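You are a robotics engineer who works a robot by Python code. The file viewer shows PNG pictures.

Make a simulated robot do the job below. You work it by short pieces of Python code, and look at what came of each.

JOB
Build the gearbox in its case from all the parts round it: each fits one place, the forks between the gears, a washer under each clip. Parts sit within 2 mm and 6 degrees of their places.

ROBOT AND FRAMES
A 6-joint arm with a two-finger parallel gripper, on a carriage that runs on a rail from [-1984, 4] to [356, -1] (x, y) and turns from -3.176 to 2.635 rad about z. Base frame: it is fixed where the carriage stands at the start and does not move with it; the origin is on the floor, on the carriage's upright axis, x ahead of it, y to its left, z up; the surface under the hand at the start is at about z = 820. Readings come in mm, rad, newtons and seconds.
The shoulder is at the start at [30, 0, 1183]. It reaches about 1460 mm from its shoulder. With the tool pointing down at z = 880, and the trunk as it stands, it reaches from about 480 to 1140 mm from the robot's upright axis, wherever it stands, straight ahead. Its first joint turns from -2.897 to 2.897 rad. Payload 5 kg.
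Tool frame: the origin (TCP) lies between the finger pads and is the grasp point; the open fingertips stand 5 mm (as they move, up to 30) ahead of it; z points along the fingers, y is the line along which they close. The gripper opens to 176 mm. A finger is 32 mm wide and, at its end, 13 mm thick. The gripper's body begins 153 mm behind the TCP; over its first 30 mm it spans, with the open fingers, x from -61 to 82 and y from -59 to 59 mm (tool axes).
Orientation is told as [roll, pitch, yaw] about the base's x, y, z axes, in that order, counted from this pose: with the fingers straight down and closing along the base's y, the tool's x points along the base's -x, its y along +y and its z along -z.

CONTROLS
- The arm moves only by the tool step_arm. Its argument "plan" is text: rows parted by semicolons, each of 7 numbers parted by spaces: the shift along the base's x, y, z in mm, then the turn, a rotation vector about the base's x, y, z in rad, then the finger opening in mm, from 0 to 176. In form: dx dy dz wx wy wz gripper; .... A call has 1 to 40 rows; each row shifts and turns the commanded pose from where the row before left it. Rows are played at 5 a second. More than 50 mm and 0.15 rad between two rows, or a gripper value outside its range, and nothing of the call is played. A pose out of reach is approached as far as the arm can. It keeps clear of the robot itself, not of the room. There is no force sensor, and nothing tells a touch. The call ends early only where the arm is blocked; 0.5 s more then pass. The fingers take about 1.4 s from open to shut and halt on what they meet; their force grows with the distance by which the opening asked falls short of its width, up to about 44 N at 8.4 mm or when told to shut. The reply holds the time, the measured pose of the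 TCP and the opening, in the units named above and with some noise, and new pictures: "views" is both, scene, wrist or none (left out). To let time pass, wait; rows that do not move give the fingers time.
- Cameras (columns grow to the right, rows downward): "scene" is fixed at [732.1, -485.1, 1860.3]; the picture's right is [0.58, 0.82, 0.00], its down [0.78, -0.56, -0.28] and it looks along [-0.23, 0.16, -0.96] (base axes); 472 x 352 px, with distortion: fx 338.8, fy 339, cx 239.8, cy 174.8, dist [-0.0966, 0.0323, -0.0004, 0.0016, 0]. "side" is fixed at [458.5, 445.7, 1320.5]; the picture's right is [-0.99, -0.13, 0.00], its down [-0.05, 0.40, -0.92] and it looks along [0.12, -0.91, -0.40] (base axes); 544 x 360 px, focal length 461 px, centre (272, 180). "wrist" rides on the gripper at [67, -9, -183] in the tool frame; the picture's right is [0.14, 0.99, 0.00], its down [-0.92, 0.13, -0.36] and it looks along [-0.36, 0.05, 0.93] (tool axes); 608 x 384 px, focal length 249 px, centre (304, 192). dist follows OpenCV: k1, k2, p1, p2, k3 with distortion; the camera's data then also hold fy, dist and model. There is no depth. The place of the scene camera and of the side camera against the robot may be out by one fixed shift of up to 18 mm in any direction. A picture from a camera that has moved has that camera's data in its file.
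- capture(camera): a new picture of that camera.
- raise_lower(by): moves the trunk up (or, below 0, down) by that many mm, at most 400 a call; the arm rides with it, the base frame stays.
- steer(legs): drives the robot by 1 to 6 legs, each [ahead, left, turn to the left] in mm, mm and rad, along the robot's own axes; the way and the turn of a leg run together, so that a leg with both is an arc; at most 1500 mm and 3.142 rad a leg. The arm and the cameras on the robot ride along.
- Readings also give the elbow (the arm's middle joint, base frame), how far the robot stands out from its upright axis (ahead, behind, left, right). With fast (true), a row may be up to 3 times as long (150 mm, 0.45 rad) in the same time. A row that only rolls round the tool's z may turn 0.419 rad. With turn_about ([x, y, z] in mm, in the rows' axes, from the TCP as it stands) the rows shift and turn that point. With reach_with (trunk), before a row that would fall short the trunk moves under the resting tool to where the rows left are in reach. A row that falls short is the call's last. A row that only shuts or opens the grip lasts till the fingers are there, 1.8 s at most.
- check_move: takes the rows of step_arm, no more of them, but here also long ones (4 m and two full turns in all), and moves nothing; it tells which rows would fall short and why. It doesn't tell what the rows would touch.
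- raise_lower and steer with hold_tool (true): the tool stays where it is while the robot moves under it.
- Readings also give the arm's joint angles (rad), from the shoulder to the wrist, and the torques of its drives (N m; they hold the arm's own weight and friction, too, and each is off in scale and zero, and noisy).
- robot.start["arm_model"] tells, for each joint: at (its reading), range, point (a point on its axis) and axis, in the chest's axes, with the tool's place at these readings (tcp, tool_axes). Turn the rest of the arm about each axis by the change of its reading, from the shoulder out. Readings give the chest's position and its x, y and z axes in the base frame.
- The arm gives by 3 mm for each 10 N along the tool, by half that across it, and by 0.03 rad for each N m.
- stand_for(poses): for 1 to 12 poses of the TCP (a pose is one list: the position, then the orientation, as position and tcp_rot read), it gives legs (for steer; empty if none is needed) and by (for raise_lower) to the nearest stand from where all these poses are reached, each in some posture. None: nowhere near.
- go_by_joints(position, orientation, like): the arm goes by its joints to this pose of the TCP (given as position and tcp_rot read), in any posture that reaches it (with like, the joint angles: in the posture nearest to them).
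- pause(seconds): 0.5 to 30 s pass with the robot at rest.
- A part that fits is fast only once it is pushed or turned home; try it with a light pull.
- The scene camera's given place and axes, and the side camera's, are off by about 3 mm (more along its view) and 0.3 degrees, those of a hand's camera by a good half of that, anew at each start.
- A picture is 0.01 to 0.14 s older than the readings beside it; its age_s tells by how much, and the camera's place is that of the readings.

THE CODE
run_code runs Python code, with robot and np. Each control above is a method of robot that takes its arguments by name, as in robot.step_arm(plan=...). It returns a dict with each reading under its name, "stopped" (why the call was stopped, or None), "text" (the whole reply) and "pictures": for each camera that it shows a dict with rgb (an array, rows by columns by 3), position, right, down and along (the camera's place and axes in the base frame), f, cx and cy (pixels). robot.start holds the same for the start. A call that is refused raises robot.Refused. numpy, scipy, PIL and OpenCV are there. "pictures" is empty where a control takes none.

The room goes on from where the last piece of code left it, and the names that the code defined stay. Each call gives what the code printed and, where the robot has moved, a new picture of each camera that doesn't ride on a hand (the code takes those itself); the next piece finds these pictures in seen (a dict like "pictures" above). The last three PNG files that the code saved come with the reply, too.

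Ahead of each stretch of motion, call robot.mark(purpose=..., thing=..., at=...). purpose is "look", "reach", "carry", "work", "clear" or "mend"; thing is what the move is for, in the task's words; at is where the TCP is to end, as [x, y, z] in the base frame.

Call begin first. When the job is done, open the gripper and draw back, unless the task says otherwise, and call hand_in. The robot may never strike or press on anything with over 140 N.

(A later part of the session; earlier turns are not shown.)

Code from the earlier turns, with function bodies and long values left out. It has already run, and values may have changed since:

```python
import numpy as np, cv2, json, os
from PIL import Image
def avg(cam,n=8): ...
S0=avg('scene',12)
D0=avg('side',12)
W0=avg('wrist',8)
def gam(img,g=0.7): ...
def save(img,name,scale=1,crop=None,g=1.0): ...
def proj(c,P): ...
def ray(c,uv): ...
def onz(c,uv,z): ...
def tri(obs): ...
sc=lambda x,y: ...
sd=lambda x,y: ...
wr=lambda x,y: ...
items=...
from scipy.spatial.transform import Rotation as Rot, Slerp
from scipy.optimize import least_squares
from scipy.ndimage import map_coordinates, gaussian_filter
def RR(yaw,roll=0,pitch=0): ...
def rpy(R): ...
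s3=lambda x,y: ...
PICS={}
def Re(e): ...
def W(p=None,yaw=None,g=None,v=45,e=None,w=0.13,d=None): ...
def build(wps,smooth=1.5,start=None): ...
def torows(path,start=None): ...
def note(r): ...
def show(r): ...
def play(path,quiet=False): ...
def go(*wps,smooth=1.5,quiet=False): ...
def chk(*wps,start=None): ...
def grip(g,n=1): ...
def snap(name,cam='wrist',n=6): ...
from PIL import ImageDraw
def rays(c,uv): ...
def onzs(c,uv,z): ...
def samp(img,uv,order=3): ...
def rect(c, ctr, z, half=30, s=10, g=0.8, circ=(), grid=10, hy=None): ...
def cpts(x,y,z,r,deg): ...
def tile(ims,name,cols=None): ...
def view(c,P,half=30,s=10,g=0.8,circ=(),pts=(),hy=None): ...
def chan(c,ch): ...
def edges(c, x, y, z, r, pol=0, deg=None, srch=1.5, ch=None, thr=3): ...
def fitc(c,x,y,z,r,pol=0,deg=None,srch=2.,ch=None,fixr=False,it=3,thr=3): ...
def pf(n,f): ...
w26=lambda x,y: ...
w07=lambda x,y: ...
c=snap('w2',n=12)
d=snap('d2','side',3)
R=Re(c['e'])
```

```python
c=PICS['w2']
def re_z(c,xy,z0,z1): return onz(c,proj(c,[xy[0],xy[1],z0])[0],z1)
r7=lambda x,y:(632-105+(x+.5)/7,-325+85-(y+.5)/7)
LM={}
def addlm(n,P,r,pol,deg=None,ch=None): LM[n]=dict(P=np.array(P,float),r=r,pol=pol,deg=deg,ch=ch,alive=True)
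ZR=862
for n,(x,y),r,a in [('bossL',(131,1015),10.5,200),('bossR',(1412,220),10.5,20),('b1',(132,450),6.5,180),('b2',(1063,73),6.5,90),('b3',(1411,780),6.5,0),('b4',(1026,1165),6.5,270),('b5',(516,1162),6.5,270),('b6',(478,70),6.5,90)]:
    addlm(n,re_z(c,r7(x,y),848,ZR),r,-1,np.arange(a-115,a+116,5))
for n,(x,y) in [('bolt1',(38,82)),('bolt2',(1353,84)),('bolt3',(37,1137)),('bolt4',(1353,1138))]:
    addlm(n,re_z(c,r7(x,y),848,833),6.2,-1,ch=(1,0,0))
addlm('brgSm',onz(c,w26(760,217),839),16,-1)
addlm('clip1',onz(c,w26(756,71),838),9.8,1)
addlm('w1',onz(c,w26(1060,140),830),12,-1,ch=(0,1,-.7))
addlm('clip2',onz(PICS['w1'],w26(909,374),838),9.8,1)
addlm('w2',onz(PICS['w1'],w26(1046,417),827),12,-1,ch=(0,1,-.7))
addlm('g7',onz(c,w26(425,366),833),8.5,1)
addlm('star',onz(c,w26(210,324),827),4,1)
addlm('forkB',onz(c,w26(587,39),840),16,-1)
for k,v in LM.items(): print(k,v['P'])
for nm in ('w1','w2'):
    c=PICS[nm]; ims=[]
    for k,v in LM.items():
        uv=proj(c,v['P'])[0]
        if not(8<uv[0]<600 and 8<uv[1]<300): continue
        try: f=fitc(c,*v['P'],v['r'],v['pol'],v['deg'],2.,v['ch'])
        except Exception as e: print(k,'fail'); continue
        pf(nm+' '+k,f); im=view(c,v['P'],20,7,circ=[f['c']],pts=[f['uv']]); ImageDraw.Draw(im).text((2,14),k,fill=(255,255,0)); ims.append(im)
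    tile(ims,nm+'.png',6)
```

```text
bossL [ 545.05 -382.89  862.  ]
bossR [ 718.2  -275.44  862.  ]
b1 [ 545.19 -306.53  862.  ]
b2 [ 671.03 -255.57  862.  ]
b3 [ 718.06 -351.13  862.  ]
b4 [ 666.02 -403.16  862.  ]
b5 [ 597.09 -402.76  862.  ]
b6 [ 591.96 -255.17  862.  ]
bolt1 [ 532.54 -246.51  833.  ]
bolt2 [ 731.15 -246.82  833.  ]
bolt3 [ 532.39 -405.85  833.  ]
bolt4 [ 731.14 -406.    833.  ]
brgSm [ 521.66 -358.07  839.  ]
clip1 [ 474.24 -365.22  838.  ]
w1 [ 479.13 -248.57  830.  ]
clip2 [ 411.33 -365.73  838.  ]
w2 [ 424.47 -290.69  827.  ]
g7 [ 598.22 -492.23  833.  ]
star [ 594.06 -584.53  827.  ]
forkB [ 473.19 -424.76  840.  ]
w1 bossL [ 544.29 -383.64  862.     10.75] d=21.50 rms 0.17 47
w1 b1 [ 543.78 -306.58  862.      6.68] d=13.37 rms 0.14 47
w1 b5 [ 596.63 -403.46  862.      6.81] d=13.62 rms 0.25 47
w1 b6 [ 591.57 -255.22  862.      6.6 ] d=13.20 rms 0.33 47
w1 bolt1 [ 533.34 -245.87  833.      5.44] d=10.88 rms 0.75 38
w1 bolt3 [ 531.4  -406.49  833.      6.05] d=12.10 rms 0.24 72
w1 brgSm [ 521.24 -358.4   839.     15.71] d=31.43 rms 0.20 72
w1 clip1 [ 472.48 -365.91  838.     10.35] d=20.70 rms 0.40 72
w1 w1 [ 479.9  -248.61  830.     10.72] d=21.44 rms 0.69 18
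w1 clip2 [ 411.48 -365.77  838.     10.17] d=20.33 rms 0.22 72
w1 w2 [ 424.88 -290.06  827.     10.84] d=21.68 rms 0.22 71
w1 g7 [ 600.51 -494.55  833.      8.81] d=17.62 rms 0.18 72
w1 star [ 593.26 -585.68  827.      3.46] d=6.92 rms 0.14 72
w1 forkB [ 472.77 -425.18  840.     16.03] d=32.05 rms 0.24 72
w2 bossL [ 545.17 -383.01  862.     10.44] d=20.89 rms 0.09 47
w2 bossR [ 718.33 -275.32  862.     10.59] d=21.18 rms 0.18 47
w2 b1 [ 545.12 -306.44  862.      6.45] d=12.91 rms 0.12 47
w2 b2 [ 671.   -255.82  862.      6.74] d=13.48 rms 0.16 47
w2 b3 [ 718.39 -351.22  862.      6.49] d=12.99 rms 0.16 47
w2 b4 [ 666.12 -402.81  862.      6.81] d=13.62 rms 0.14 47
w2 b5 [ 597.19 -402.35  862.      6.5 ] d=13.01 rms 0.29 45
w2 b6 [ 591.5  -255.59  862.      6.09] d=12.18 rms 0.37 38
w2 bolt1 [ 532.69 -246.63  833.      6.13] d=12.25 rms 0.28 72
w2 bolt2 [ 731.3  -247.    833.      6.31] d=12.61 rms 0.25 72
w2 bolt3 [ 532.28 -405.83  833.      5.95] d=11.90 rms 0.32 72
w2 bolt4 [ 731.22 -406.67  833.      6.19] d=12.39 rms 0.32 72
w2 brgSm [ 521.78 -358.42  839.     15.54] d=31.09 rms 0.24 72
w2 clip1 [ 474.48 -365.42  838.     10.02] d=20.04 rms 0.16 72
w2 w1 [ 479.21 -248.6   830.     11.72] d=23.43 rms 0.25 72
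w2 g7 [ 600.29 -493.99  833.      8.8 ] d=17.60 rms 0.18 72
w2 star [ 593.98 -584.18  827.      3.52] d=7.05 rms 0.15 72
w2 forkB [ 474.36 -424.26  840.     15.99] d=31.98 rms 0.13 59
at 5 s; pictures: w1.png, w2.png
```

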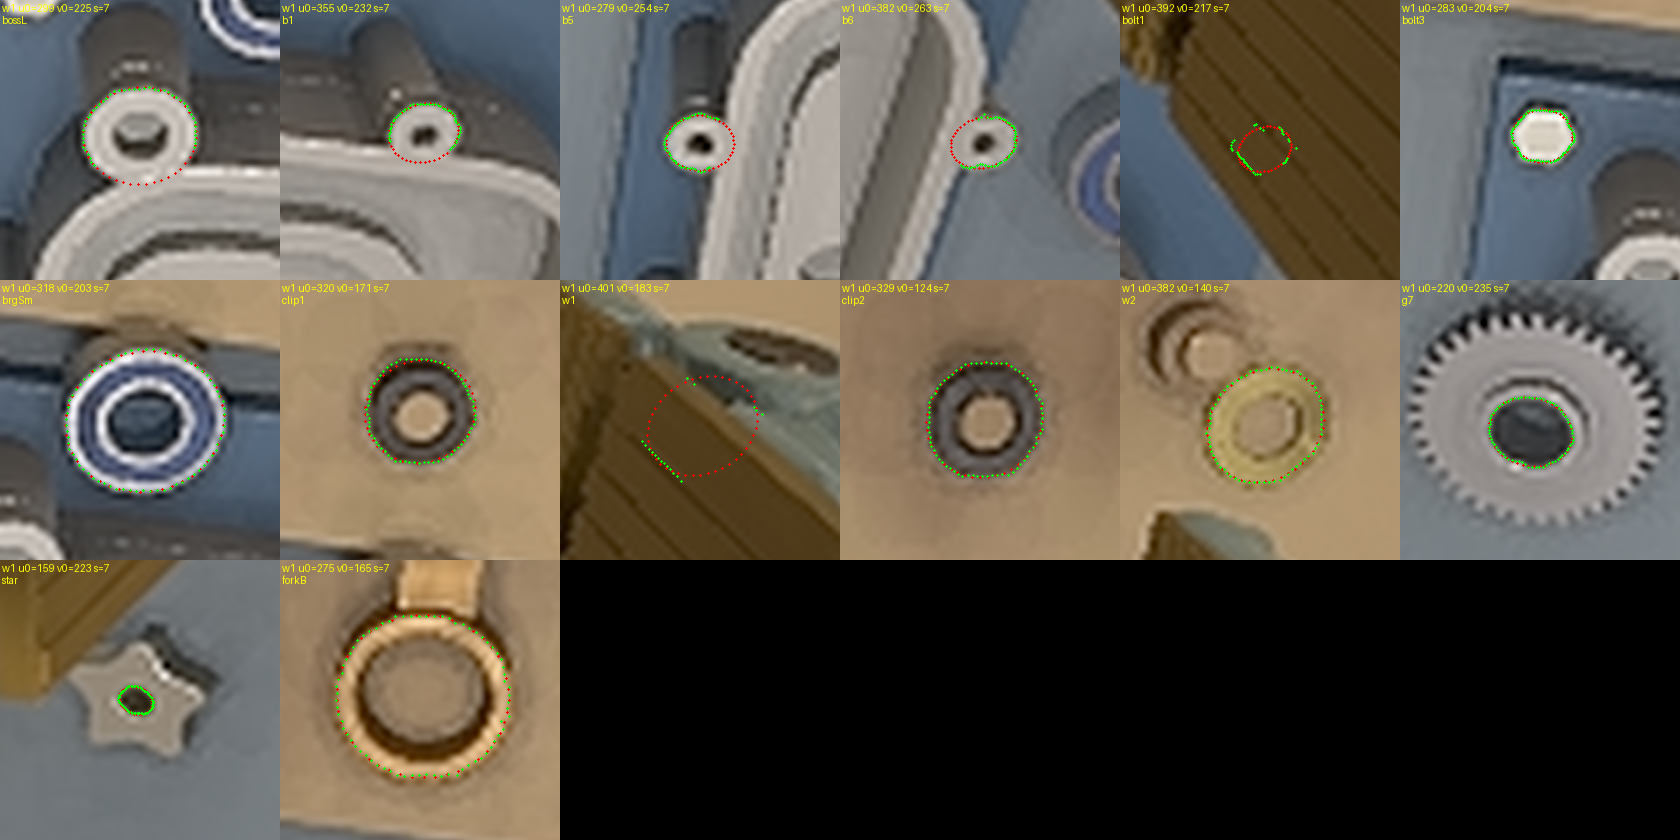

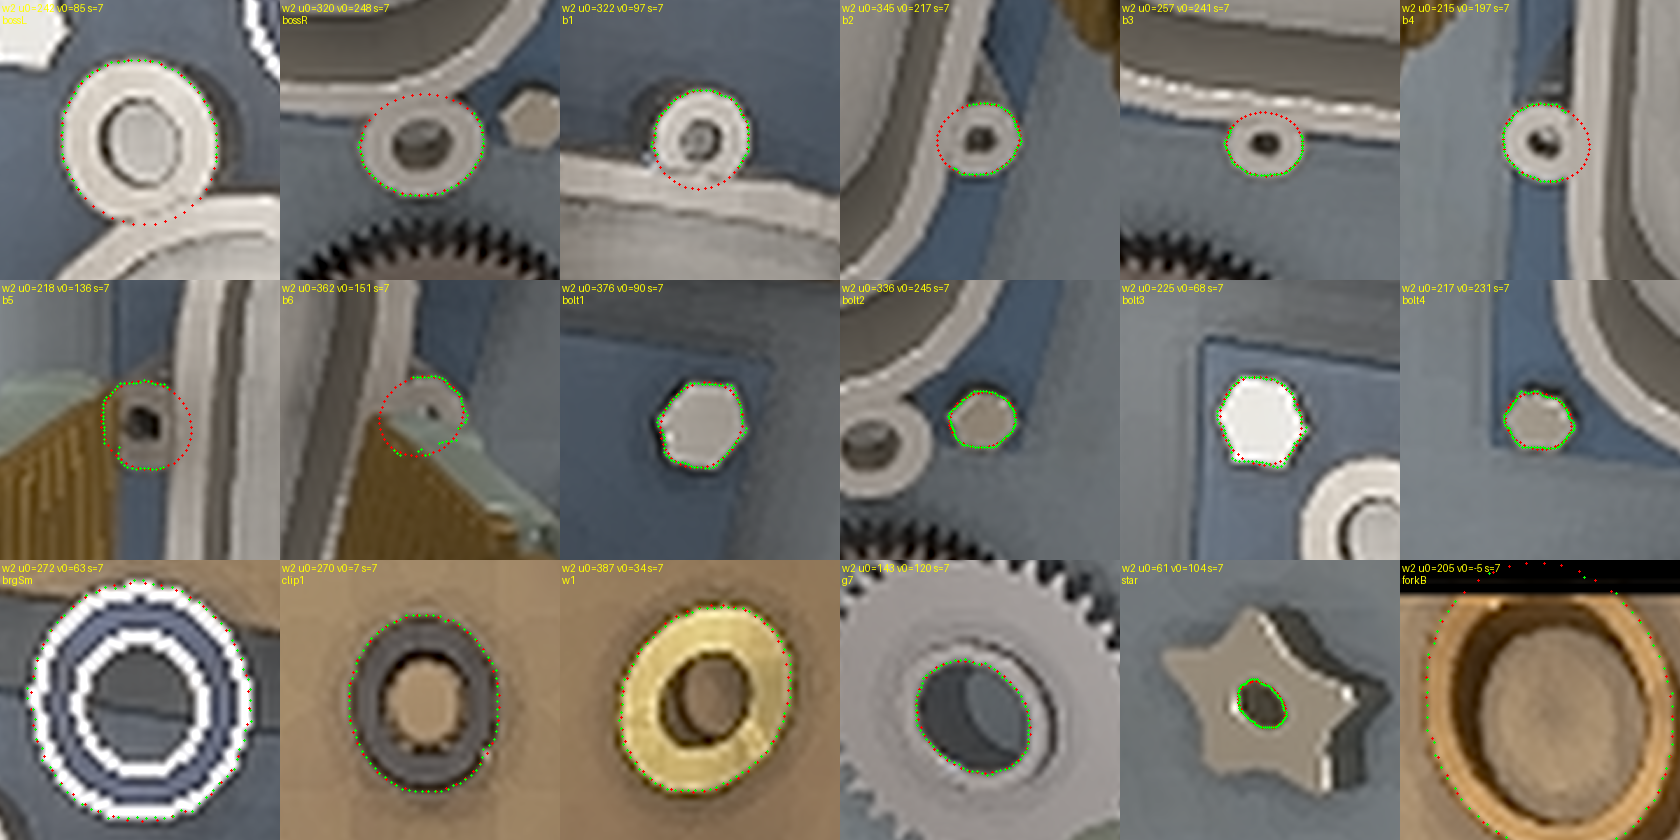

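```python
r=go(W([622,-200,905],g=62))
c=snap('w3',n=12); d=snap('d3','side',3); save(c['rgbf'],'a.png',2.6,(0,0,608,330),0.8)
R=Re(c['e']); print('cam in tool',R.T@(c['position']-c['tcp']), np.round([R.T@c['right'],R.T@c['down'],R.T@c['along']],4).tolist())
save(d['rgbf'],'b.png',6,(140,120,320,310),0.7)
```

```text
t=6.5 pos [ 620.4 -199.1  904.7] err [-1.6  0.9 -0.3] rot [-0.006, -0.003, -0.003] rerr(mrad) [-6. -3. -3.] w 62.3 tau [-0.21, -52.81, 1.51, -9.5, -0.23, -0.34, 0.42] 
cam in tool [  66.03  -10.1  -182.54] [[0.1378, 0.9904, 0.0], [-0.9239, 0.1285, -0.3605], [-0.3571, 0.0497, 0.9328]]
at 6 s; pictures: scene, side, a.png, b.png
```

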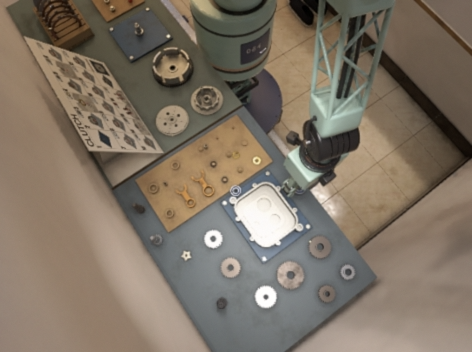

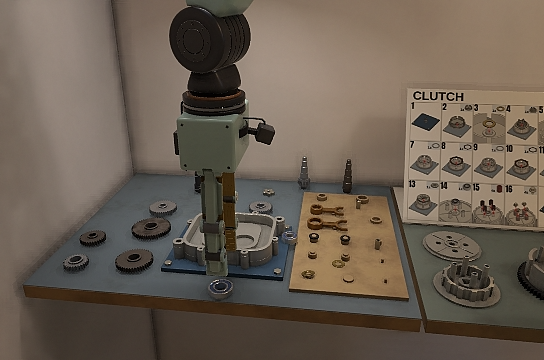

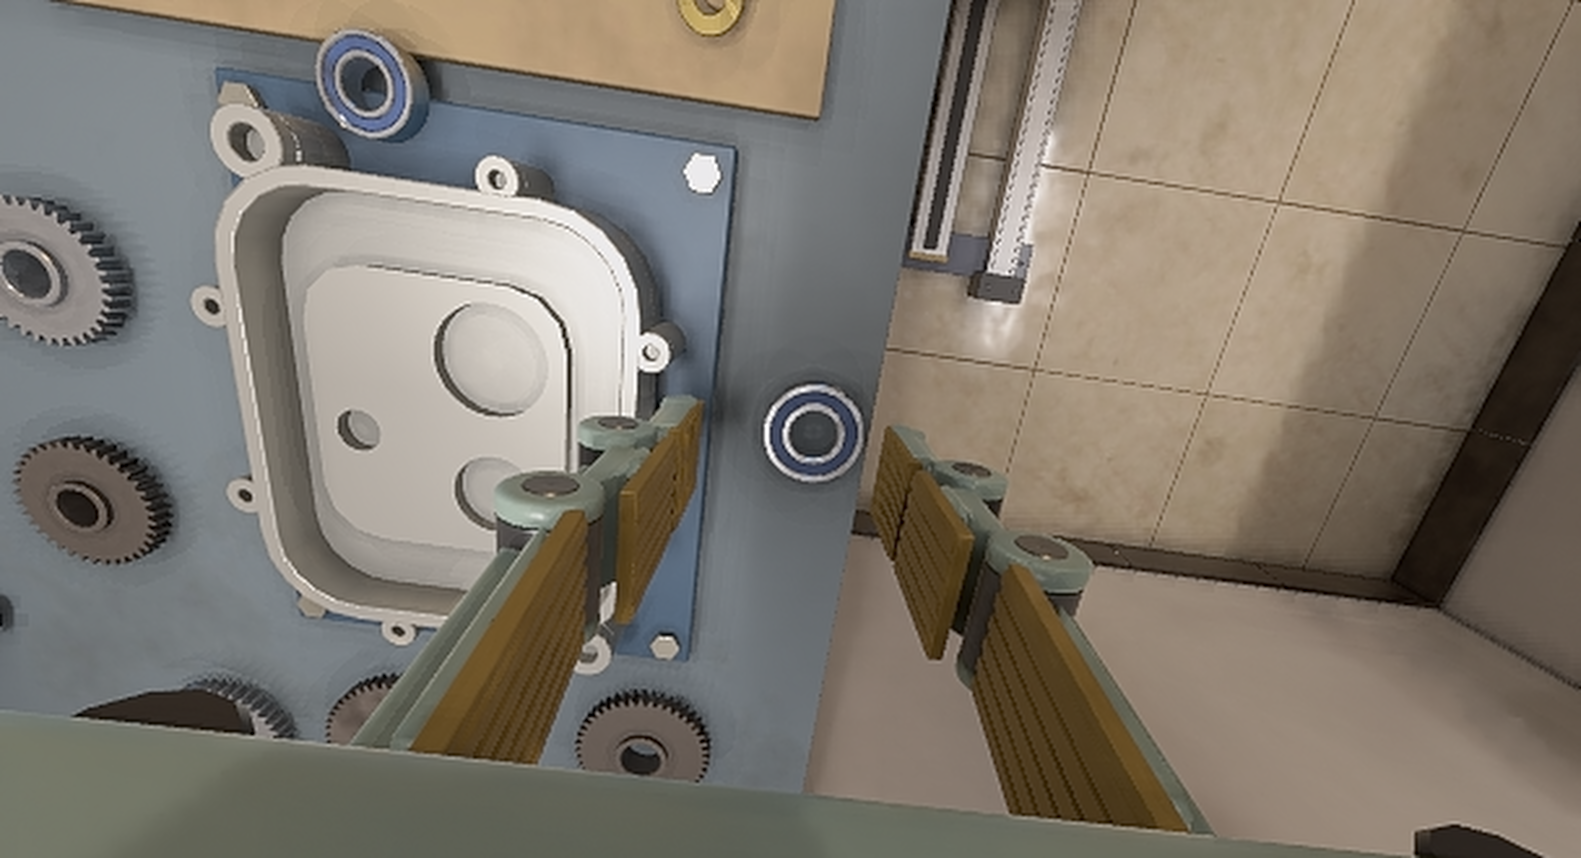

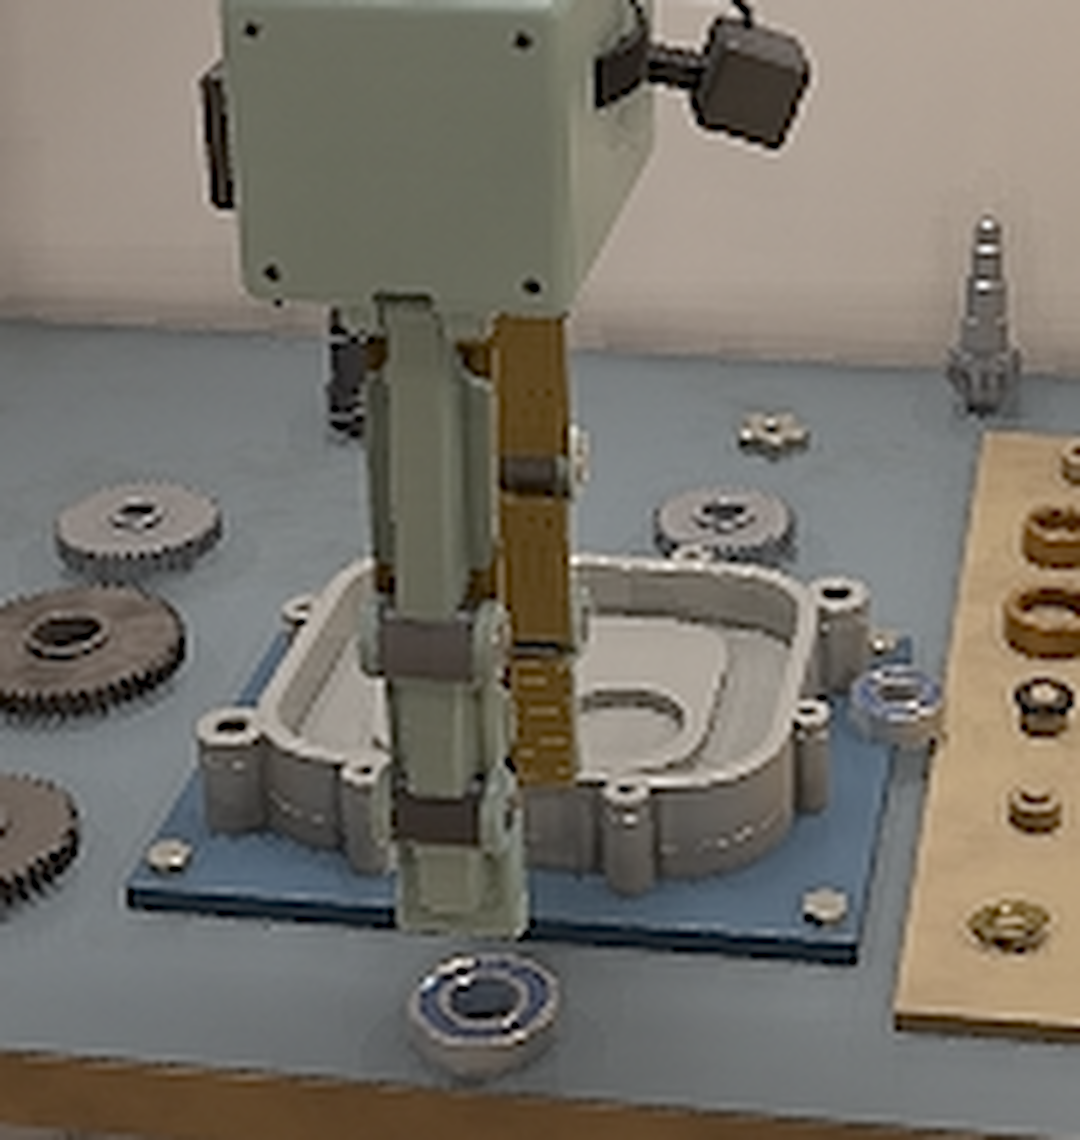

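```python
OBS={}  # (pic,lm)->(uv,sigma,d)
def ctr_obs(c,k,srch=2.,sig=.15,P=None,**kw):
    v=LM[k]; P=v['P'] if P is None else P
    f=fitc(c,*P,kw.get('r',v['r']),kw.get('pol',v['pol']),kw.get('deg',v['deg']),srch,kw.get('ch',v['ch']))
    return f
def measure(nm,keys=None,out=None,srch=2.,sig=.15,maxrms=.33,verbose=False):
    c=PICS[nm]; ims=[]; got=[]
    H,Wd=c['rgb'].shape[:2]
    for k in (keys or [k for k in LM if LM[k]['alive']]):
        v=LM[k]; uv=proj(c,cpts(*v['P'],v['r'],np.arange(0,360,30)))
        if (v['P']-c['position'])@c['along']<50 or uv[:,0].min()<2 or uv[:,0].max()>Wd-3 or uv[:,1].min()<2 or uv[:,1].max()>H-3: continue
        if c['cam']=='wrist' and (uv[:,1]-(272+uv[:,0]*.097)).max()>0: continue
        try: f=ctr_obs(c,k,srch)
        except Exception: continue
        ppm=c['f']/((v['P']-c['position'])@c['along']); nn=72 if v['deg'] is None else len(v['deg'])
        ok=f['rms']*ppm<maxrms and f['n']>.85*nn and abs(f['c'][3]-v['r'])*ppm<.55 and np.hypot(*(f['c'][:2]-v['P'][:2]))*ppm<srch+.5
        if ok: OBS[nm,k]=(proj(c,f['c'][:3])[0],sig*v.get('s',1),2*f['c'][3]); got.append(k)
        else: OBS.pop((nm,k),None)
        if out:
            im=view(c,v['P'],20,5,circ=[f['c']],pts=[f['uv']]); ImageDraw.Draw(im).text((2,14),k+(' ok' if ok else ' NO'),fill=(255,255,0)); ims.append(im)
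    if out and ims: tile(ims,out,8)
    return got
# nominal mount from the given camera data
def camR(c): return np.stack([c['right'],c['down'],c['along']],1)
for nm,c in list(PICS.items()):
    if c['cam']=='wrist' and 'p0' not in c: c['p0']=c['position'].copy(); c['R0']=Rot.from_matrix(camR(c)).as_matrix()
for nm,c in (('S0',S0),('D0',D0)):
    c['cam']='scene' if nm=='S0' else 'side'; c['name']=nm; c['p0']=c['position'].copy(); c['R0']=Rot.from_matrix(camR(c)).as_matrix(); PICS[nm]=c
def setpose(c,p,R): c['position']=p; c['right'],c['down'],c['along']=R[:,0].copy(),R[:,1].copy(),R[:,2].copy()
OFF=np.array([4.,4.5,10.])
for c in (S0,D0): setpose(c,c['p0']-OFF,c['R0'])
for k in ('bolt1','bolt2','bolt3','bolt4'): LM[k]['s']=1.5
addlm('brgBig',onz(PICS['w3'],w26(814,433),831),20,-1)
addlm('g6',onz(PICS['w3'],w26(80,507),833),8.8,1)
addlm('g2',onz(PICS['w3'],w26(642,755),833),10.3,1)
LM['g7']['P']=np.array([600.4,-494.2,833]); LM['g7']['r']=8.8; LM['star']['r']=3.5; LM['clip1']['r']=LM['clip2']['r']=10.1; LM['w1']['r']=11.6; LM['w2']['r']=11; LM['brgSm']['r']=15.7
for nm in ('w1','w2','w3'): print(nm,measure(nm,out=nm+'.png' if nm=='w3' else None,srch=2.5))
print(measure('w0',srch=2.,out='w0.png'))
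print(measure('D0',srch=1.5,out='D0.png'))
```

```text
w1 ['bossL', 'b1', 'b5', 'b6', 'bolt3', 'brgSm', 'clip1', 'clip2', 'w2', 'g7', 'star', 'forkB']
w2 ['bossL', 'bossR', 'b1', 'b2', 'b3', 'b4', 'b5', 'bolt1', 'bolt2', 'bolt3', 'bolt4', 'brgSm', 'clip1', 'w1', 'g7', 'star']
w3 ['bossR', 'b3', 'b4', 'b6', 'bolt2', 'brgSm', 'brgBig', 'g6']
['bossL', 'b1', 'bolt1', 'bolt3', 'brgSm', 'g7', 'star']
['bossL', 'b1', 'bolt1', 'star']
at 6 s; pictures: w3.png, w0.png, D0.png
```

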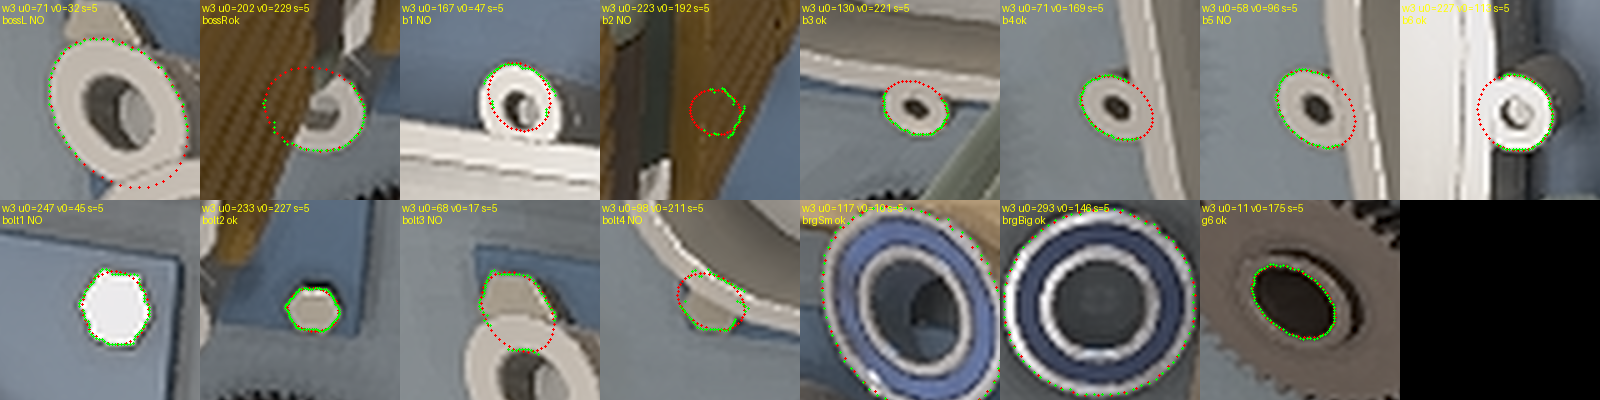

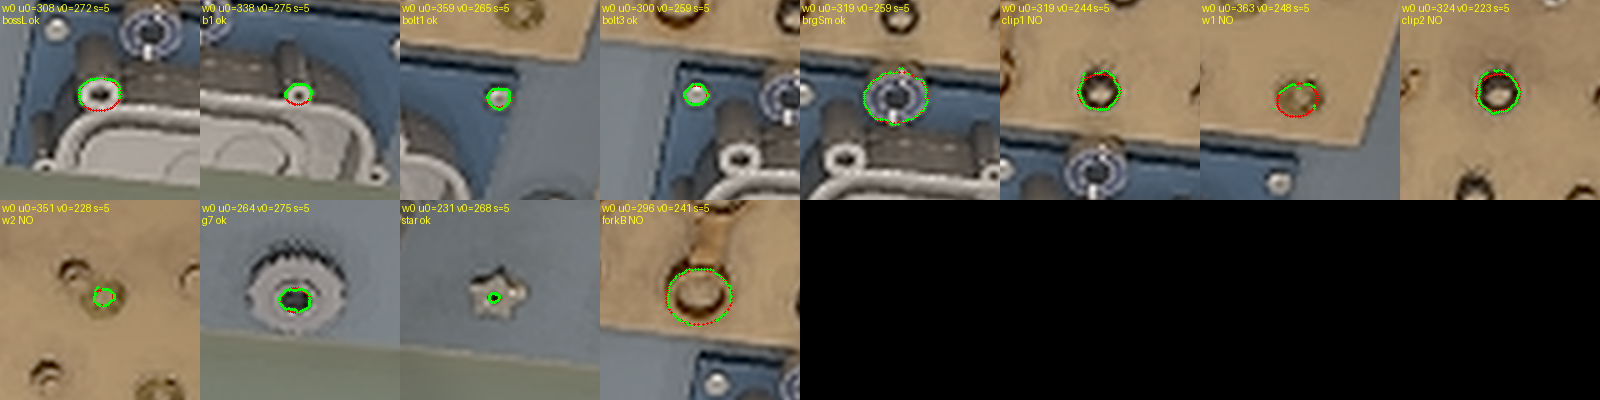

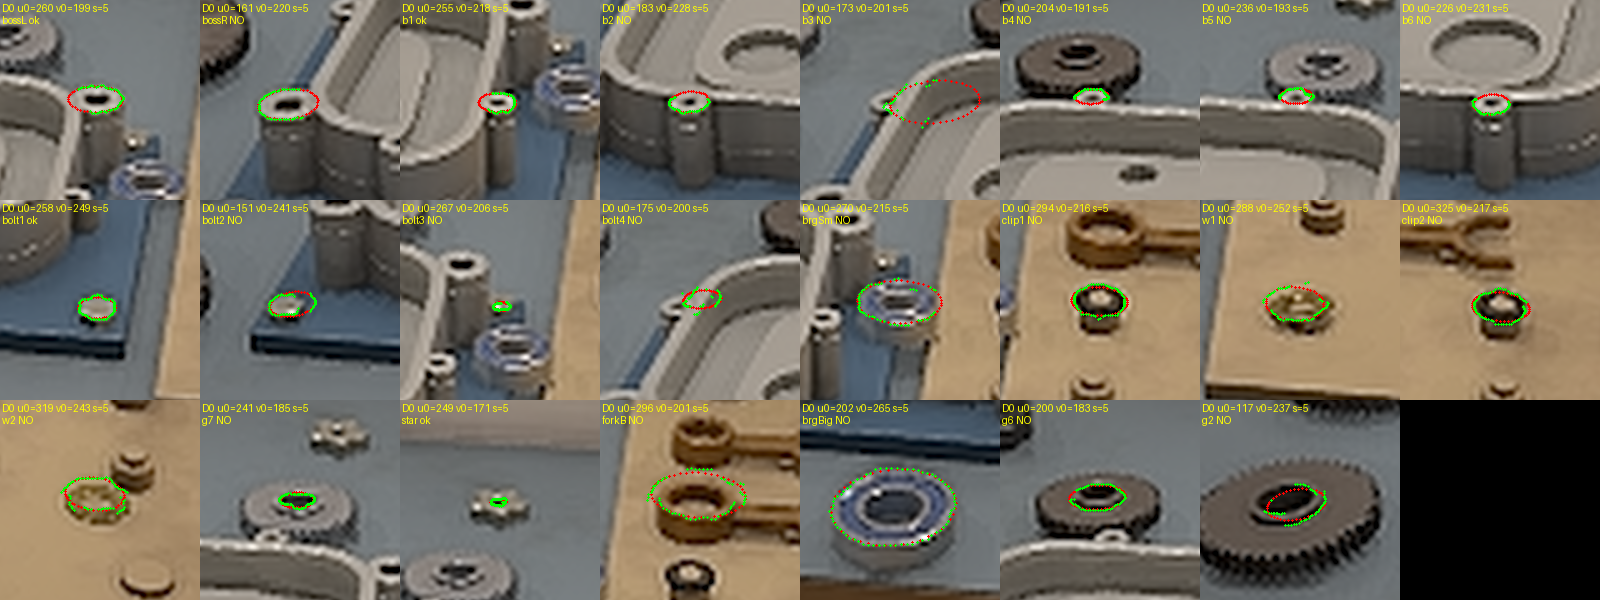

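```python
from scipy.sparse import lil_matrix
MT=dict(p=np.zeros(3),R=np.eye(3),x=np.zeros(6))
def nominal():
    ws=[c for c in PICS.values() if c['cam']=='wrist']
    MT['p']=np.mean([Re(c['e']).T@(c['p0']-c['tcp']) for c in ws],0)
    MT['R']=Rot.from_matrix([Re(c['e']).T@c['R0'] for c in ws]).mean().as_matrix()
    for c in ws: prior(c)
def prior(c):
    Ra=Re(c['e']); Rb=c['R0']@MT['R'].T
    c['Rt0']=Rot.from_matrix([Ra,Rb]).mean().as_matrix(); c['pt0']=.5*(c['tcp']+c['p0']-Rb@MT['p'])
    c.setdefault('dx',np.zeros(6))
def rv(w): return cv2.Rodrigues(np.array(w,float))[0]
def apply(c,dx=None,mx=None):
    dx=c.get('dx',np.zeros(6)) if dx is None else dx; mx=MT['x'] if mx is None else mx
    if c['cam']=='wrist':
        Rt=rv(dx[3:]/1000)@c['Rt0']; pt=c['pt0']+dx[:3]; c['Rt']=Rt; c['pt']=pt
        setpose(c,pt+Rt@(MT['p']+mx[:3]),Rt@rv(mx[3:]/1000)@MT['R'])
    else: setpose(c,c['p0']-OFF+dx[:3],rv(dx[3:]/1000)@c['R0'])
def tipz(w): return np.interp(w,TIPW,TIPZ)
TIPW=[0,62,120,176]; TIPZ=[30,29,20,5]
def fmask(c):
    m=np.zeros(c['rgb'].shape[:2],np.uint8); w=c['w']; tz=tipz(w)
    for s in (-1,1):
        for (xa,ya,yb,z0,z1,ya2,yb2) in [(18,w/2-1,w/2+15,tz+2,tz-30,w/2-1,w/2+22),(20,w/2-1,w/2+27,tz-25,tz-100,w/2-1,w/2+32),(20,w/2-1,w/2+32,tz-85,-150,15,55)]:
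            P=np.array([[x,s*y,z] for x in(-xa,xa) for (y,z) in[(ya,z0),(yb,z0),(ya2,z1),(yb2,z1)]])
            cv2.fillConvexPoly(m,cv2.convexHull(np.round(proj(c,c['pt']+P@c['Rt'].T)).astype(np.int32)),1)
    if c.get('held'):
        r,z0,z1=c['held']; P=np.r_[cpts(0,0,z0,r,np.arange(0,360,20)),cpts(0,0,z1,r,np.arange(0,360,20))]
        cv2.fillConvexPoly(m,cv2.convexHull(np.round(proj(c,c['pt']+P@c['Rt'].T)).astype(np.int32)),1)
    return m
def vis(nm):
    c=PICS[nm]; m=fmask(c); out=[]
    for k,v in LM.items():
        if not v['alive'] or k in c.get('skip',()) or v.get('manual'): continue
        uv=np.round(proj(c,cpts(*v['P'],v['r'],np.arange(0,360,30)))).astype(int)
        if uv.min()<0 or uv[:,0].max()>607 or uv[:,1].max()>383 or m[uv[:,1],uv[:,0]].any(): OBS.pop((nm,k),None); continue
        out.append(k)
    return out
RIM=['bossL','bossR','b1','b2','b3','b4','b5','b6']; BOLT=['bolt1','bolt2','bolt3','bolt4']
EXTRA=[]
def BA(verbose=True):
    nominal(); pn=sorted({p for p,k in OBS}); ln=sorted({k for p,k in OBS})
    pi={p:6+6*i for i,p in enumerate(pn)}; n0=6+6*len(pn); li={k:n0+3*i for i,k in enumerate(ln)}
    x0=np.r_[MT['x'],np.concatenate([PICS[p].get('dx',np.zeros(6)) for p in pn]),np.concatenate([LM[k]['P'] for k in ln])]; z0={k:LM[k].setdefault('z0',LM[k]['P'][2]) for k in ln}
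    by={p:[k for (q,k) in OBS if q==p] for p in pn}
    U={p:np.array([OBS[p,k][0] for k in by[p]]) for p in pn}; SG={p:np.array([OBS[p,k][1] for k in by[p]])[:,None] for p in pn}
    IX={p:np.array([[li[k]+j for j in range(3)] for k in by[p]]) for p in pn}
    def rob(r): return np.sign(r)*np.sqrt(8*np.log1p(r*r/8))
    def res(x,sp=None):
        out=[x[:6]/np.array([1.5,1.5,1.5,3,3,3])]; dep=[[j] for j in range(6)]
        for p in pn:
            c=PICS[p]; dx=x[pi[p]:pi[p]+6]; apply(c,dx,x[:6])
            out.append(dx/(np.array([.3,.3,.3,1.2,1.2,1.2]) if c['cam']=='wrist' else np.array([8,8,8,6,6,6.])))
            out.append(rob(((proj(c,x[IX[p]])-U[p])/SG[p]).ravel()))
            if sp is not None:
                dep+=[[pi[p]+j] for j in range(6)]
                for ix in IX[p]: dep+=[list(range(6))+list(range(pi[p],pi[p]+6))+list(ix)]*2
        for G in (RIM,BOLT):
            G=[k for k in G if k in li]; z=x[[li[k]+2 for k in G]]; out.append((z-z.mean())/.05)
            if sp is not None: dep+=[[li[k]+2 for k in G]]*len(G)
        out.append(np.array([(x[li[k]+2]-z0[k])/6 for k in ln]))
        if sp is not None: dep+=[[li[k]+2] for k in ln]
        for fn in EXTRA:
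            e=fn(x[:6]); out.append(e)
            if sp is not None: dep+=[list(range(6))]*len(e)
        if sp is not None: sp.extend(dep)
        return np.concatenate(out)
    sp=[]; r0=res(x0,sp); S=lil_matrix((len(r0),len(x0)),dtype=int)
    for i,dd in enumerate(sp): S[i,dd]=1
    from scipy.optimize._numdiff import approx_derivative, group_columns
    S=S.tocsr(); grp=group_columns(S); x=x0.copy()
    for it in range(12):
        r=res(x); J=approx_derivative(res,x,method='2-point',abs_step=1e-4,sparsity=(S,grp)).toarray(); Hh=J.T@J
        st=-np.linalg.solve(Hh+1e-6*np.eye(len(x)),J.T@r); a=1.
        while a>.05 and (res(x+a*st)**2).sum()>(r**2).sum(): a/=2
        x+=a*st
        if np.abs(a*st).max()<.01: break
    r=res(x); sdv=np.sqrt(np.diag(np.linalg.inv(Hh))); MT['x']=x[:6].copy(); MT['sd']=sdv[:6]
    for p in pn: PICS[p]['dx']=x[pi[p]:pi[p]+6].copy()
    for k in ln: LM[k]['P']=x[li[k]:li[k]+3].copy(); LM[k]['sd']=sdv[li[k]:li[k]+3]
    for c in PICS.values():
        if 'p0' in c: apply(c)
    print('BA chi2/n %.2f'%((r**2).sum()/(len(r)-len(x))),'mount',MT['x'],'sd',MT['sd'])
    if verbose:
        for p in pn:
            e=proj(PICS[p],x[IX[p]])-U[p]; print(p,PICS[p]['dx'],'n',len(e),'rms %.2f'%np.sqrt((e**2).mean()),[(k,np.round(v,1).tolist()) for k,v in zip(by[p],e) if np.abs(v).max()>3.5*OBS[p,k][1]])
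def lms(keys=None):
    for k in (keys or LM):
        v=LM[k]; print(k,v['P'],v.get('sd',''),[round(float(o[2]),1) for (p,q),o in OBS.items() if q==k and o[2]])
for k in [k for k in OBS if k[0] in('D0','w0')]: OBS.pop(k)
for k,kk in dict(brgBig='brgBig',brgSm='brgSm',g2='g2',g6='g6',g7='g7',star='star',bolt1='bolt1',bolt2='bolt2',bolt3='bolt3',boss1='bossR',boss2='bossL',forkB='forkB',clip1='clip1',clip2='clip2',w1='w1',w2='w2').items():
    OBS['S0',kk]=(sc(*items[k][0]),.3,0); OBS['D0',kk]=(sd(*items[k][1]),.35,0)
nominal()
for c in PICS.values():
    if 'p0' in c: apply(c)
PICS['w3']['skip']=['bolt3','bolt4']
for it in range(2):
    for nm in ('w1','w2','w3'): print(nm,measure(nm,vis(nm),srch=2.5,maxrms=.4))
    BA(it==1)
print(measure('w0',['bossL','b1','bolt1','bolt3','star'],sig=.25)); BA(); lms()
```

```text
w1 ['bossL', 'b1', 'b5', 'b6', 'bolt3', 'brgSm', 'clip1', 'clip2', 'w2', 'g7', 'forkB']
w2 ['bossL', 'bossR', 'b1', 'b2', 'b3', 'b4', 'bolt1', 'bolt2', 'bolt3', 'bolt4', 'brgSm', 'clip1', 'w1', 'g7', 'star']
w3 ['b4', 'b5', 'b6', 'brgSm', 'brgBig', 'g6']
BA chi2/n 0.32 mount [-0.   -0.04 -2.6  -0.86  1.91  1.18] sd [1.46 1.46 1.   1.52 2.01 1.47]
w1 ['bossL', 'b1', 'b5', 'b6', 'bolt3', 'brgSm', 'clip1', 'clip2', 'w2', 'g7', 'forkB']
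w2 ['bossL', 'bossR', 'b1', 'b2', 'b3', 'b4', 'bolt1', 'bolt2', 'bolt3', 'bolt4', 'brgSm', 'clip1', 'w1', 'g7', 'star']
w3 ['bossL', 'b1', 'b4', 'b5', 'b6', 'bolt1', 'brgSm', 'g6']
BA chi2/n 0.33 mount [-0.02 -0.04 -2.72 -1.09  2.91  1.3 ] sd [1.46 1.46 0.99 1.43 1.79 1.44]
D0 [ 0.   -0.86 -2.55 -0.47  0.76 -1.6 ] n 16 rms 0.22 []
S0 [ -0.83   1.68 -11.53   0.19   0.05  -1.59] n 16 rms 0.13 []
w1 [ 0.02 -0.06 -0.08 -0.03  0.18 -0.13] n 11 rms 0.06 []
w2 [ 0.06  0.1   0.17  0.16  0.01 -0.23] n 15 rms 0.04 []
w3 [-0.08 -0.05  0.02  0.03  0.39  0.15] n 8 rms 0.05 []
['bossL', 'b1', 'bolt1', 'bolt3', 'star']
BA chi2/n 0.33 mount [-0.01 -0.08 -2.8  -1.72  1.8   0.63] sd [1.46 1.46 0.99 1.35 1.38 1.23]
D0 [-0.09 -0.11 -1.9  -0.17  0.81 -1.12] n 16 rms 0.22 []
S0 [ -0.49   1.76 -10.53   0.17  -0.22  -1.05] n 16 rms 0.13 []
w0 [ 0.06  0.1   0.07  0.9  -0.68  0.32] n 5 rms 0.09 []
w1 [-0.03 -0.2  -0.19 -0.5   0.53 -0.3 ] n 11 rms 0.06 []
w2 [ 0.08  0.08  0.17 -0.07  0.03 -0.28] n 15 rms 0.04 []
w3 [-0.11  0.01  0.07 -0.06  0.52  0.16] n 8 rms 0.05 []
bossL [ 545.41 -383.3   860.38] [1.52 1.51 0.98] [21.8, 21.3, 21.6, 21.2]
bossR [ 721.9  -273.76  860.39] [1.58 1.53 0.98] [21.5]
b1 [ 545.35 -305.28  860.38] [1.51 1.5  0.98] [13.5, 13.1, 13.4, 13.4]
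b2 [ 673.75 -253.83  860.39] [1.55 1.53 0.98] [13.7]
b3 [ 721.73 -351.09  860.39] [1.6  1.53 0.98] [13.2]
b4 [ 668.41 -403.63  860.39] [1.56 1.53 0.98] [13.9, 13.6]
b5 [ 598.27 -403.65  860.39] [1.54 1.52 0.98] [13.7, 13.2]
b6 [ 593.5  -253.44  860.39] [1.51 1.51 0.98] [13.4, 13.6]
bolt1 [ 532.57 -244.23  831.24] [1.53 1.52 1.01] [12.5, 12.2, 12.6]
bolt2 [ 734.83 -245.03  831.24] [1.62 1.56 1.01] [12.8]
bolt3 [ 532.09 -406.42  831.24] [1.55 1.53 1.01] [12.2, 12.1, 12.4]
bolt4 [ 734.32 -407.39  831.24] [1.68 1.57 1.01] [12.6]
brgSm [ 521.6  -358.09  838.2 ] [1.53 1.51 1.  ] [31.7, 31.5, 31.2]
clip1 [ 473.14 -365.26  835.78] [1.54 1.52 1.05] [21.0, 20.4]
w1 [ 478.15 -246.15  828.04] [1.54 1.55 1.19] [23.9]
clip2 [ 411.08 -365.14  836.69] [1.54 1.54 1.24] [20.6]
w2 [ 424.64 -288.53  825.58] [1.54 1.57 1.18] [21.9]
g7 [ 600.89 -495.38  832.42] [1.58 1.55 1.12] [17.7, 17.8]
star [ 594.6  -587.46  825.36] [1.61 1.65 1.24] [7.1, 5.8]
forkB [ 473.29 -425.31  837.77] [1.57 1.53 1.25] [32.5]
brgBig [ 623.51 -190.18  827.93] [1.65 1.77 1.33] []
g6 [ 698.56 -501.34  831.95] [1.64 1.74 1.26] [17.4]
g2 [ 803.97 -253.37  831.8 ] [1.76 1.78 1.41] []
at 6 s; pictures: none, as the robot has not moved
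```

```python
for k in LM: LM[k]['z0']=LM[k]['P'][2]+2.8
def tool(c,P): return c['pt']+np.atleast_2d(P)@c['Rt'].T
ims=[]
for nm in ('w0','w1','w2','w3'):
    c=PICS[nm]; w=c['w']; tz=tipz(w)
    for s in (-1,1):
        P=tool(c,[[16,s*w/2,tz],[-16,s*w/2,tz]]); ims.append(view(c,P.mean(0),20,10,g=.6,pts=[P],hy=30)); print(nm,s,proj(c,P).ravel())
tile(ims,'a.png',4)
```

```text
w0 -1 [194.42 150.98 195.19 189.38]
w0 1 [414.67 180.67 403.56 215.86]
w1 -1 [221.86 151.55 221.12 188.13]
w1 1 [389.06 174.2  379.68 208.43]
w2 -1 [235.41 151.83 233.98 187.51]
w2 1 [376.2  170.95 367.66 204.68]
w3 -1 [271.44 154.18 268.27 188.19]
w3 1 [341.47 163.73 334.89 196.81]
at 6 s; pictures: a.png
```

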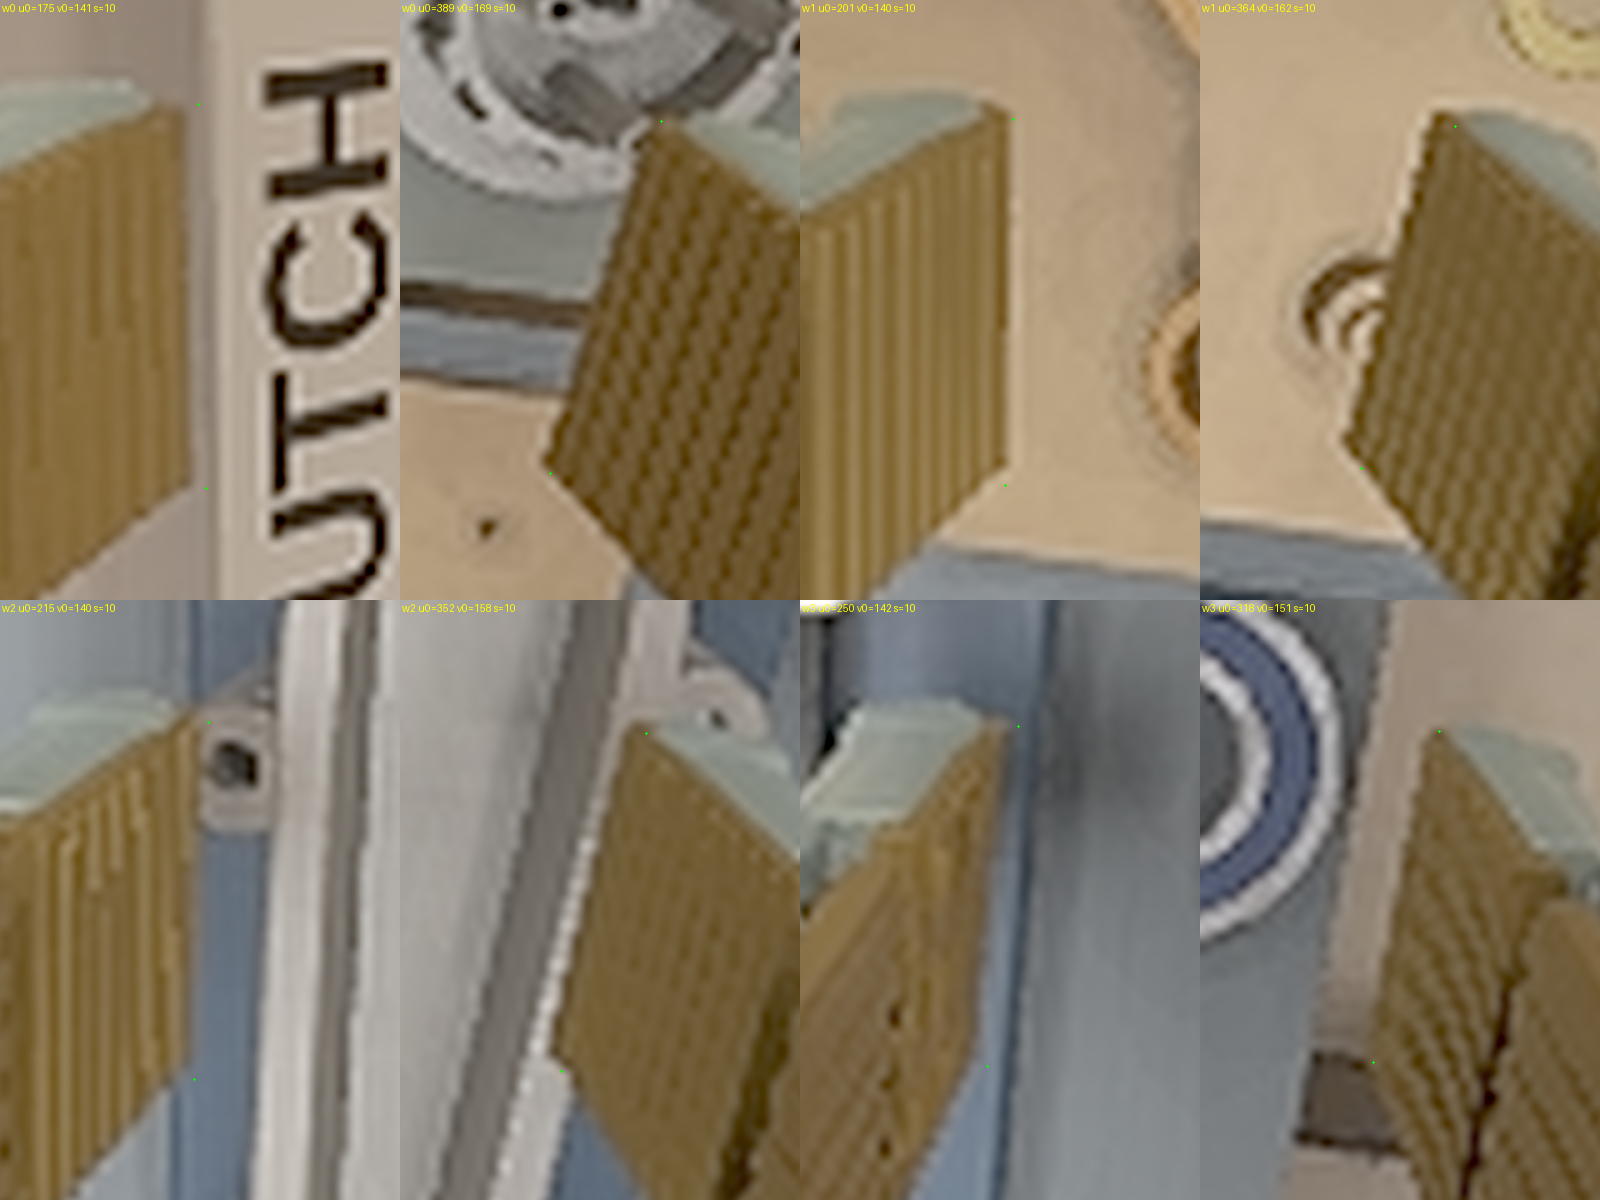

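```python
def ledges(c,A,B,n=20,srch=2.5,ch=None,pol=0):
    uv=proj(c,np.array(A)+np.linspace(0,1,n)[:,None]*(np.array(B)-np.array(A))); t=uv[-1]-uv[0]; t/=np.linalg.norm(t); nn=np.array([t[1],-t[0]])
    ss=np.arange(-srch-.5,srch+.501,.05); Q=uv[:,None,:]+ss[None,:,None]*nn
    I=samp(chan(c,ch),Q); G=I[:,20:]-I[:,:-20]; s2=ss[10:-10]; G=np.abs(G) if pol==0 else G*pol
    k=G.argmax(1); ok=(k>0)&(k<G.shape[1]-1)&(G.max(1)>4)
    return (uv+s2[k][:,None]*nn)[ok]
vp=lambda u0,v0,s,x,y:np.array([u0+(x+.5)/s-.5,v0+(y+.5)/s-.5])
FC={('w0',-1):(175,141,(180,105),(190,487)),('w0',1):(389,169,(256,115),(141,467)),('w1',-1):(201,140,(209,108),(207,464)),('w1',1):(364,162,(236,110),(142,441)),
('w2',-1):(215,140,(203,108),(188,460)),('w2',1):(352,158,(232,120),(152,450)),('w3',-1):(250,142,(207,118),(176,448)),('w3',1):(318,151,(232,130),(168,450))}
FE={}
for (nm,s),(u0,v0,a,b) in FC.items():
    c=PICS[nm]; A=vp(u0,v0,10,*a); B=vp(u0,v0,10,*b); FE[nm,s]=dict(A=A,B=B,E=ledges(c,onz(c,A+.12*(B-A),900),onz(c,B+.12*(A-B),900),srch=1.5))
def tcam(mx):
    R=rv(mx[3:]/1000)@MT['R']; return dict(position=MT['p']+mx[:3],right=R[:,0],down=R[:,1],along=R[:,2],f=248.6,cx=304.,cy=192.)
def fres(mx,tz,dw,hw,names):
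    tc=tcam(mx); out=[]
    for i,nm in enumerate(names):
        w=PICS[nm]['w']+dw[i]
        for s in (-1,1):
            F=FE[nm,s]; a,b=proj(tc,[[hw,s*w/2,tz[i]],[-hw,s*w/2,tz[i]]]); t=(b-a)/np.linalg.norm(b-a); n=np.array([t[1],-t[0]])
            out+=[(a-F['A'])/.35,(b-F['B'])/.25,((F['E']-a)@n)/.5]
    return np.concatenate(out)
names=['w0','w1','w2','w3']
def rr(x): return np.r_[fres(x[:6],x[6:10],x[10:14],x[14],names),x[:3]/1.5,(x[3:6]-[-1.7,1.8,.6])/1.4,x[10:14]/.25,(x[14]-16)/.5,(x[6]-5)/.4]
s=least_squares(rr,np.r_[np.zeros(6),5,16,20,29,np.zeros(4),16],loss='soft_l1'); print(s.x,2*s.cost/len(s.fun)); print(np.sqrt(np.diag(np.linalg.inv(s.jac.T@s.jac)))); print(MT['p'])
```

```text
[-0.51  0.95 -1.89 -2.33  1.5   1.65  5.09 18.89 23.39 30.64 -0.52 -0.    0.33  0.29 15.77] 0.5036125645117028
[0.32 0.37 0.67 1.51 1.41 1.08 0.41 0.67 0.69 0.79 0.5  0.23 0.33 0.23 0.09]
[  67.05   -9.65 -182.92]
at 6 s; pictures: none, as the robot has not moved
```

```python
def tipz(w): return 30.1-(90-np.sqrt(90**2-(w/2-25.5)**2))
print([round(float(tipz(w)),1) for w in (176,140,120,62,40,20,0)])
EXTRA[:]=[lambda mx:fres(mx,[tipz(PICS[n]['w']) for n in names],np.array([-.3,0,0,0]),15.8,names)/1.5]
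for k in LM: LM[k]['z0']=LM[k]['P'][2]+1
LM['brgBig']['r']=20.2
for it in range(2):
    BA(False)
    for k in LM: LM[k]['z0']=LM[k]['P'][2]
    for nm in ('w1','w2','w3'): measure(nm,vis(nm),srch=2.5,maxrms=.4)
BA(); lms(['bossL','bossR','bolt1','brgSm','brgBig','g7','star','w1','w2'])
def mfit(specs,q0,fix={},it=3,srch=2.,thr=3):
    # specs: (pic,pol,deg[,ch]); fits x,y,z,r over several pictures
    q=np.array(q0,float)
    for k,v in fix.items(): q[k]=v
    free=[i for i in range(4) if i not in fix]
    for i in range(it):
        E=[(PICS[s[0]],edges(PICS[s[0]],*q,s[1],s[2],srch if i==0 else min(srch,1.2),s[3] if len(s)>3 else None,thr)[0]) for s in specs]
        def f(x):
            qq=q.copy(); qq[free]=x; o=[]
            for c,uv in E:
                P=onzs(c,uv,qq[2]); dd=P[:,:2]-qq[:2]; rho=np.hypot(*dd.T); Pn=np.c_[qq[:2]+dd/rho[:,None]*qq[3],np.full(len(P),qq[2])]
                a=np.arctan2(dd[:,1],dd[:,0]); u0=proj(c,Pn); t=proj(c,Pn+.1*np.c_[-np.sin(a),np.cos(a),0*a])-u0; t/=np.linalg.norm(t,axis=1)[:,None]
                o.append((uv-u0)[:,0]*t[:,1]-(uv-u0)[:,1]*t[:,0])
            return np.concatenate(o)
        s=least_squares(f,q[free],loss='soft_l1',f_scale=.15); q[free]=s.x
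    return dict(c=q,E=E,rms=float(np.sqrt(np.mean(s.fun**2))),n=len(s.fun))
A=lambda a,b,st=5:np.arange(a,b+.1,st)
def showfit(fs,name,half=25,s=8,cols=4,g=.8):
    ims=[]
    for f in fs:
        seen_=[]
        for c,uv in f['E']:
            if c['name'] in seen_: continue
            seen_.append(c['name']); ims.append(view(c,f['c'][:3],half,s,g=g,circ=[f['c']],pts=[u for cc,u in f['E'] if cc is c and len(u)]))
    tile(ims,name,cols)
fO=mfit([('w2',1,A(-80,120)),('w3',1,A(190,370)),('w1',1,A(-30,100))],[606,-316,848,20.5]); pf('seat O',fO)
fI=mfit([('w2',1,A(-70,90)),('w3',1,A(215,320))],[659.5,-316,848,16.3]); pf('seat I',fI)
fD=mfit([('w2',1,A(-80,70)),('w3',1,A(215,370)),('w1',1,A(-40,70))],[639,-367,848,8]); pf('seat D',fD)
showfit([fO,fI,fD],'a.png',27,7)
```

```text
[4.9, 18.3, 23.2, 29.9, 29.9, 28.8, 26.4]
BA chi2/n 0.37 mount [-0.65  0.92 -2.15 -2.36  1.85  1.32] sd [0.28 0.28 0.16 1.19 1.29 0.89]
BA chi2/n 0.37 mount [-0.66  0.91 -2.14 -2.43  1.89  1.32] sd [0.28 0.27 0.16 1.19 1.28 0.89]
BA chi2/n 0.37 mount [-0.67  0.91 -2.13 -2.43  1.89  1.32] sd [0.28 0.27 0.16 1.19 1.28 0.89]
D0 [ 0.91  1.61 -2.18  0.12  0.98 -1.53] n 16 rms 0.22 []
S0 [ -0.14   2.31 -10.62   0.56  -0.62  -1.56] n 16 rms 0.12 []
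w0 [ 0.03  0.1   0.05  0.83 -0.4   0.4 ] n 5 rms 0.08 []
w1 [-0.1  -0.2  -0.25 -0.69  0.78 -0.21] n 11 rms 0.06 []
w2 [ 0.08  0.05  0.14 -0.03 -0.11  0.  ] n 15 rms 0.04 []
w3 [-0.01  0.04  0.08 -0.17  0.41  0.15] n 9 rms 0.05 []
bossL [ 546.03 -382.21  859.52] [0.27 0.24 0.44] [21.8, 21.3, 21.6, 21.2]
bossR [ 722.73 -272.66  859.53] [0.5  0.34 0.44] [21.6]
bolt1 [ 533.27 -243.03  830.3 ] [0.3  0.29 0.54] [12.5, 12.3, 12.6]
brgSm [ 522.24 -356.96  837.33] [0.27 0.24 0.5 ] [31.7, 31.6, 31.2]
brgBig [ 624.32 -188.96  826.97] [0.71 0.93 1.05] []
g7 [ 601.52 -494.39  831.39] [0.42 0.41 0.7 ] [17.7, 17.8]
star [ 595.19 -586.49  824.31] [0.47 0.67 0.85] [7.1, 5.8]
w1 [ 478.78 -244.89  827.12] [0.34 0.39 0.84] [23.9]
w2 [ 425.28 -287.27  824.68] [0.34 0.43 0.83] [21.9]
seat O [ 608.16 -314.43  844.37   21.32] d=42.64 rms 0.16 105
seat I [ 662.47 -314.67  844.29   16.3 ] d=32.60 rms 0.13 55
seat D [ 642.12 -366.68  844.53    8.25] d=16.50 rms 0.12 86
at 6 s; pictures: a.png
```

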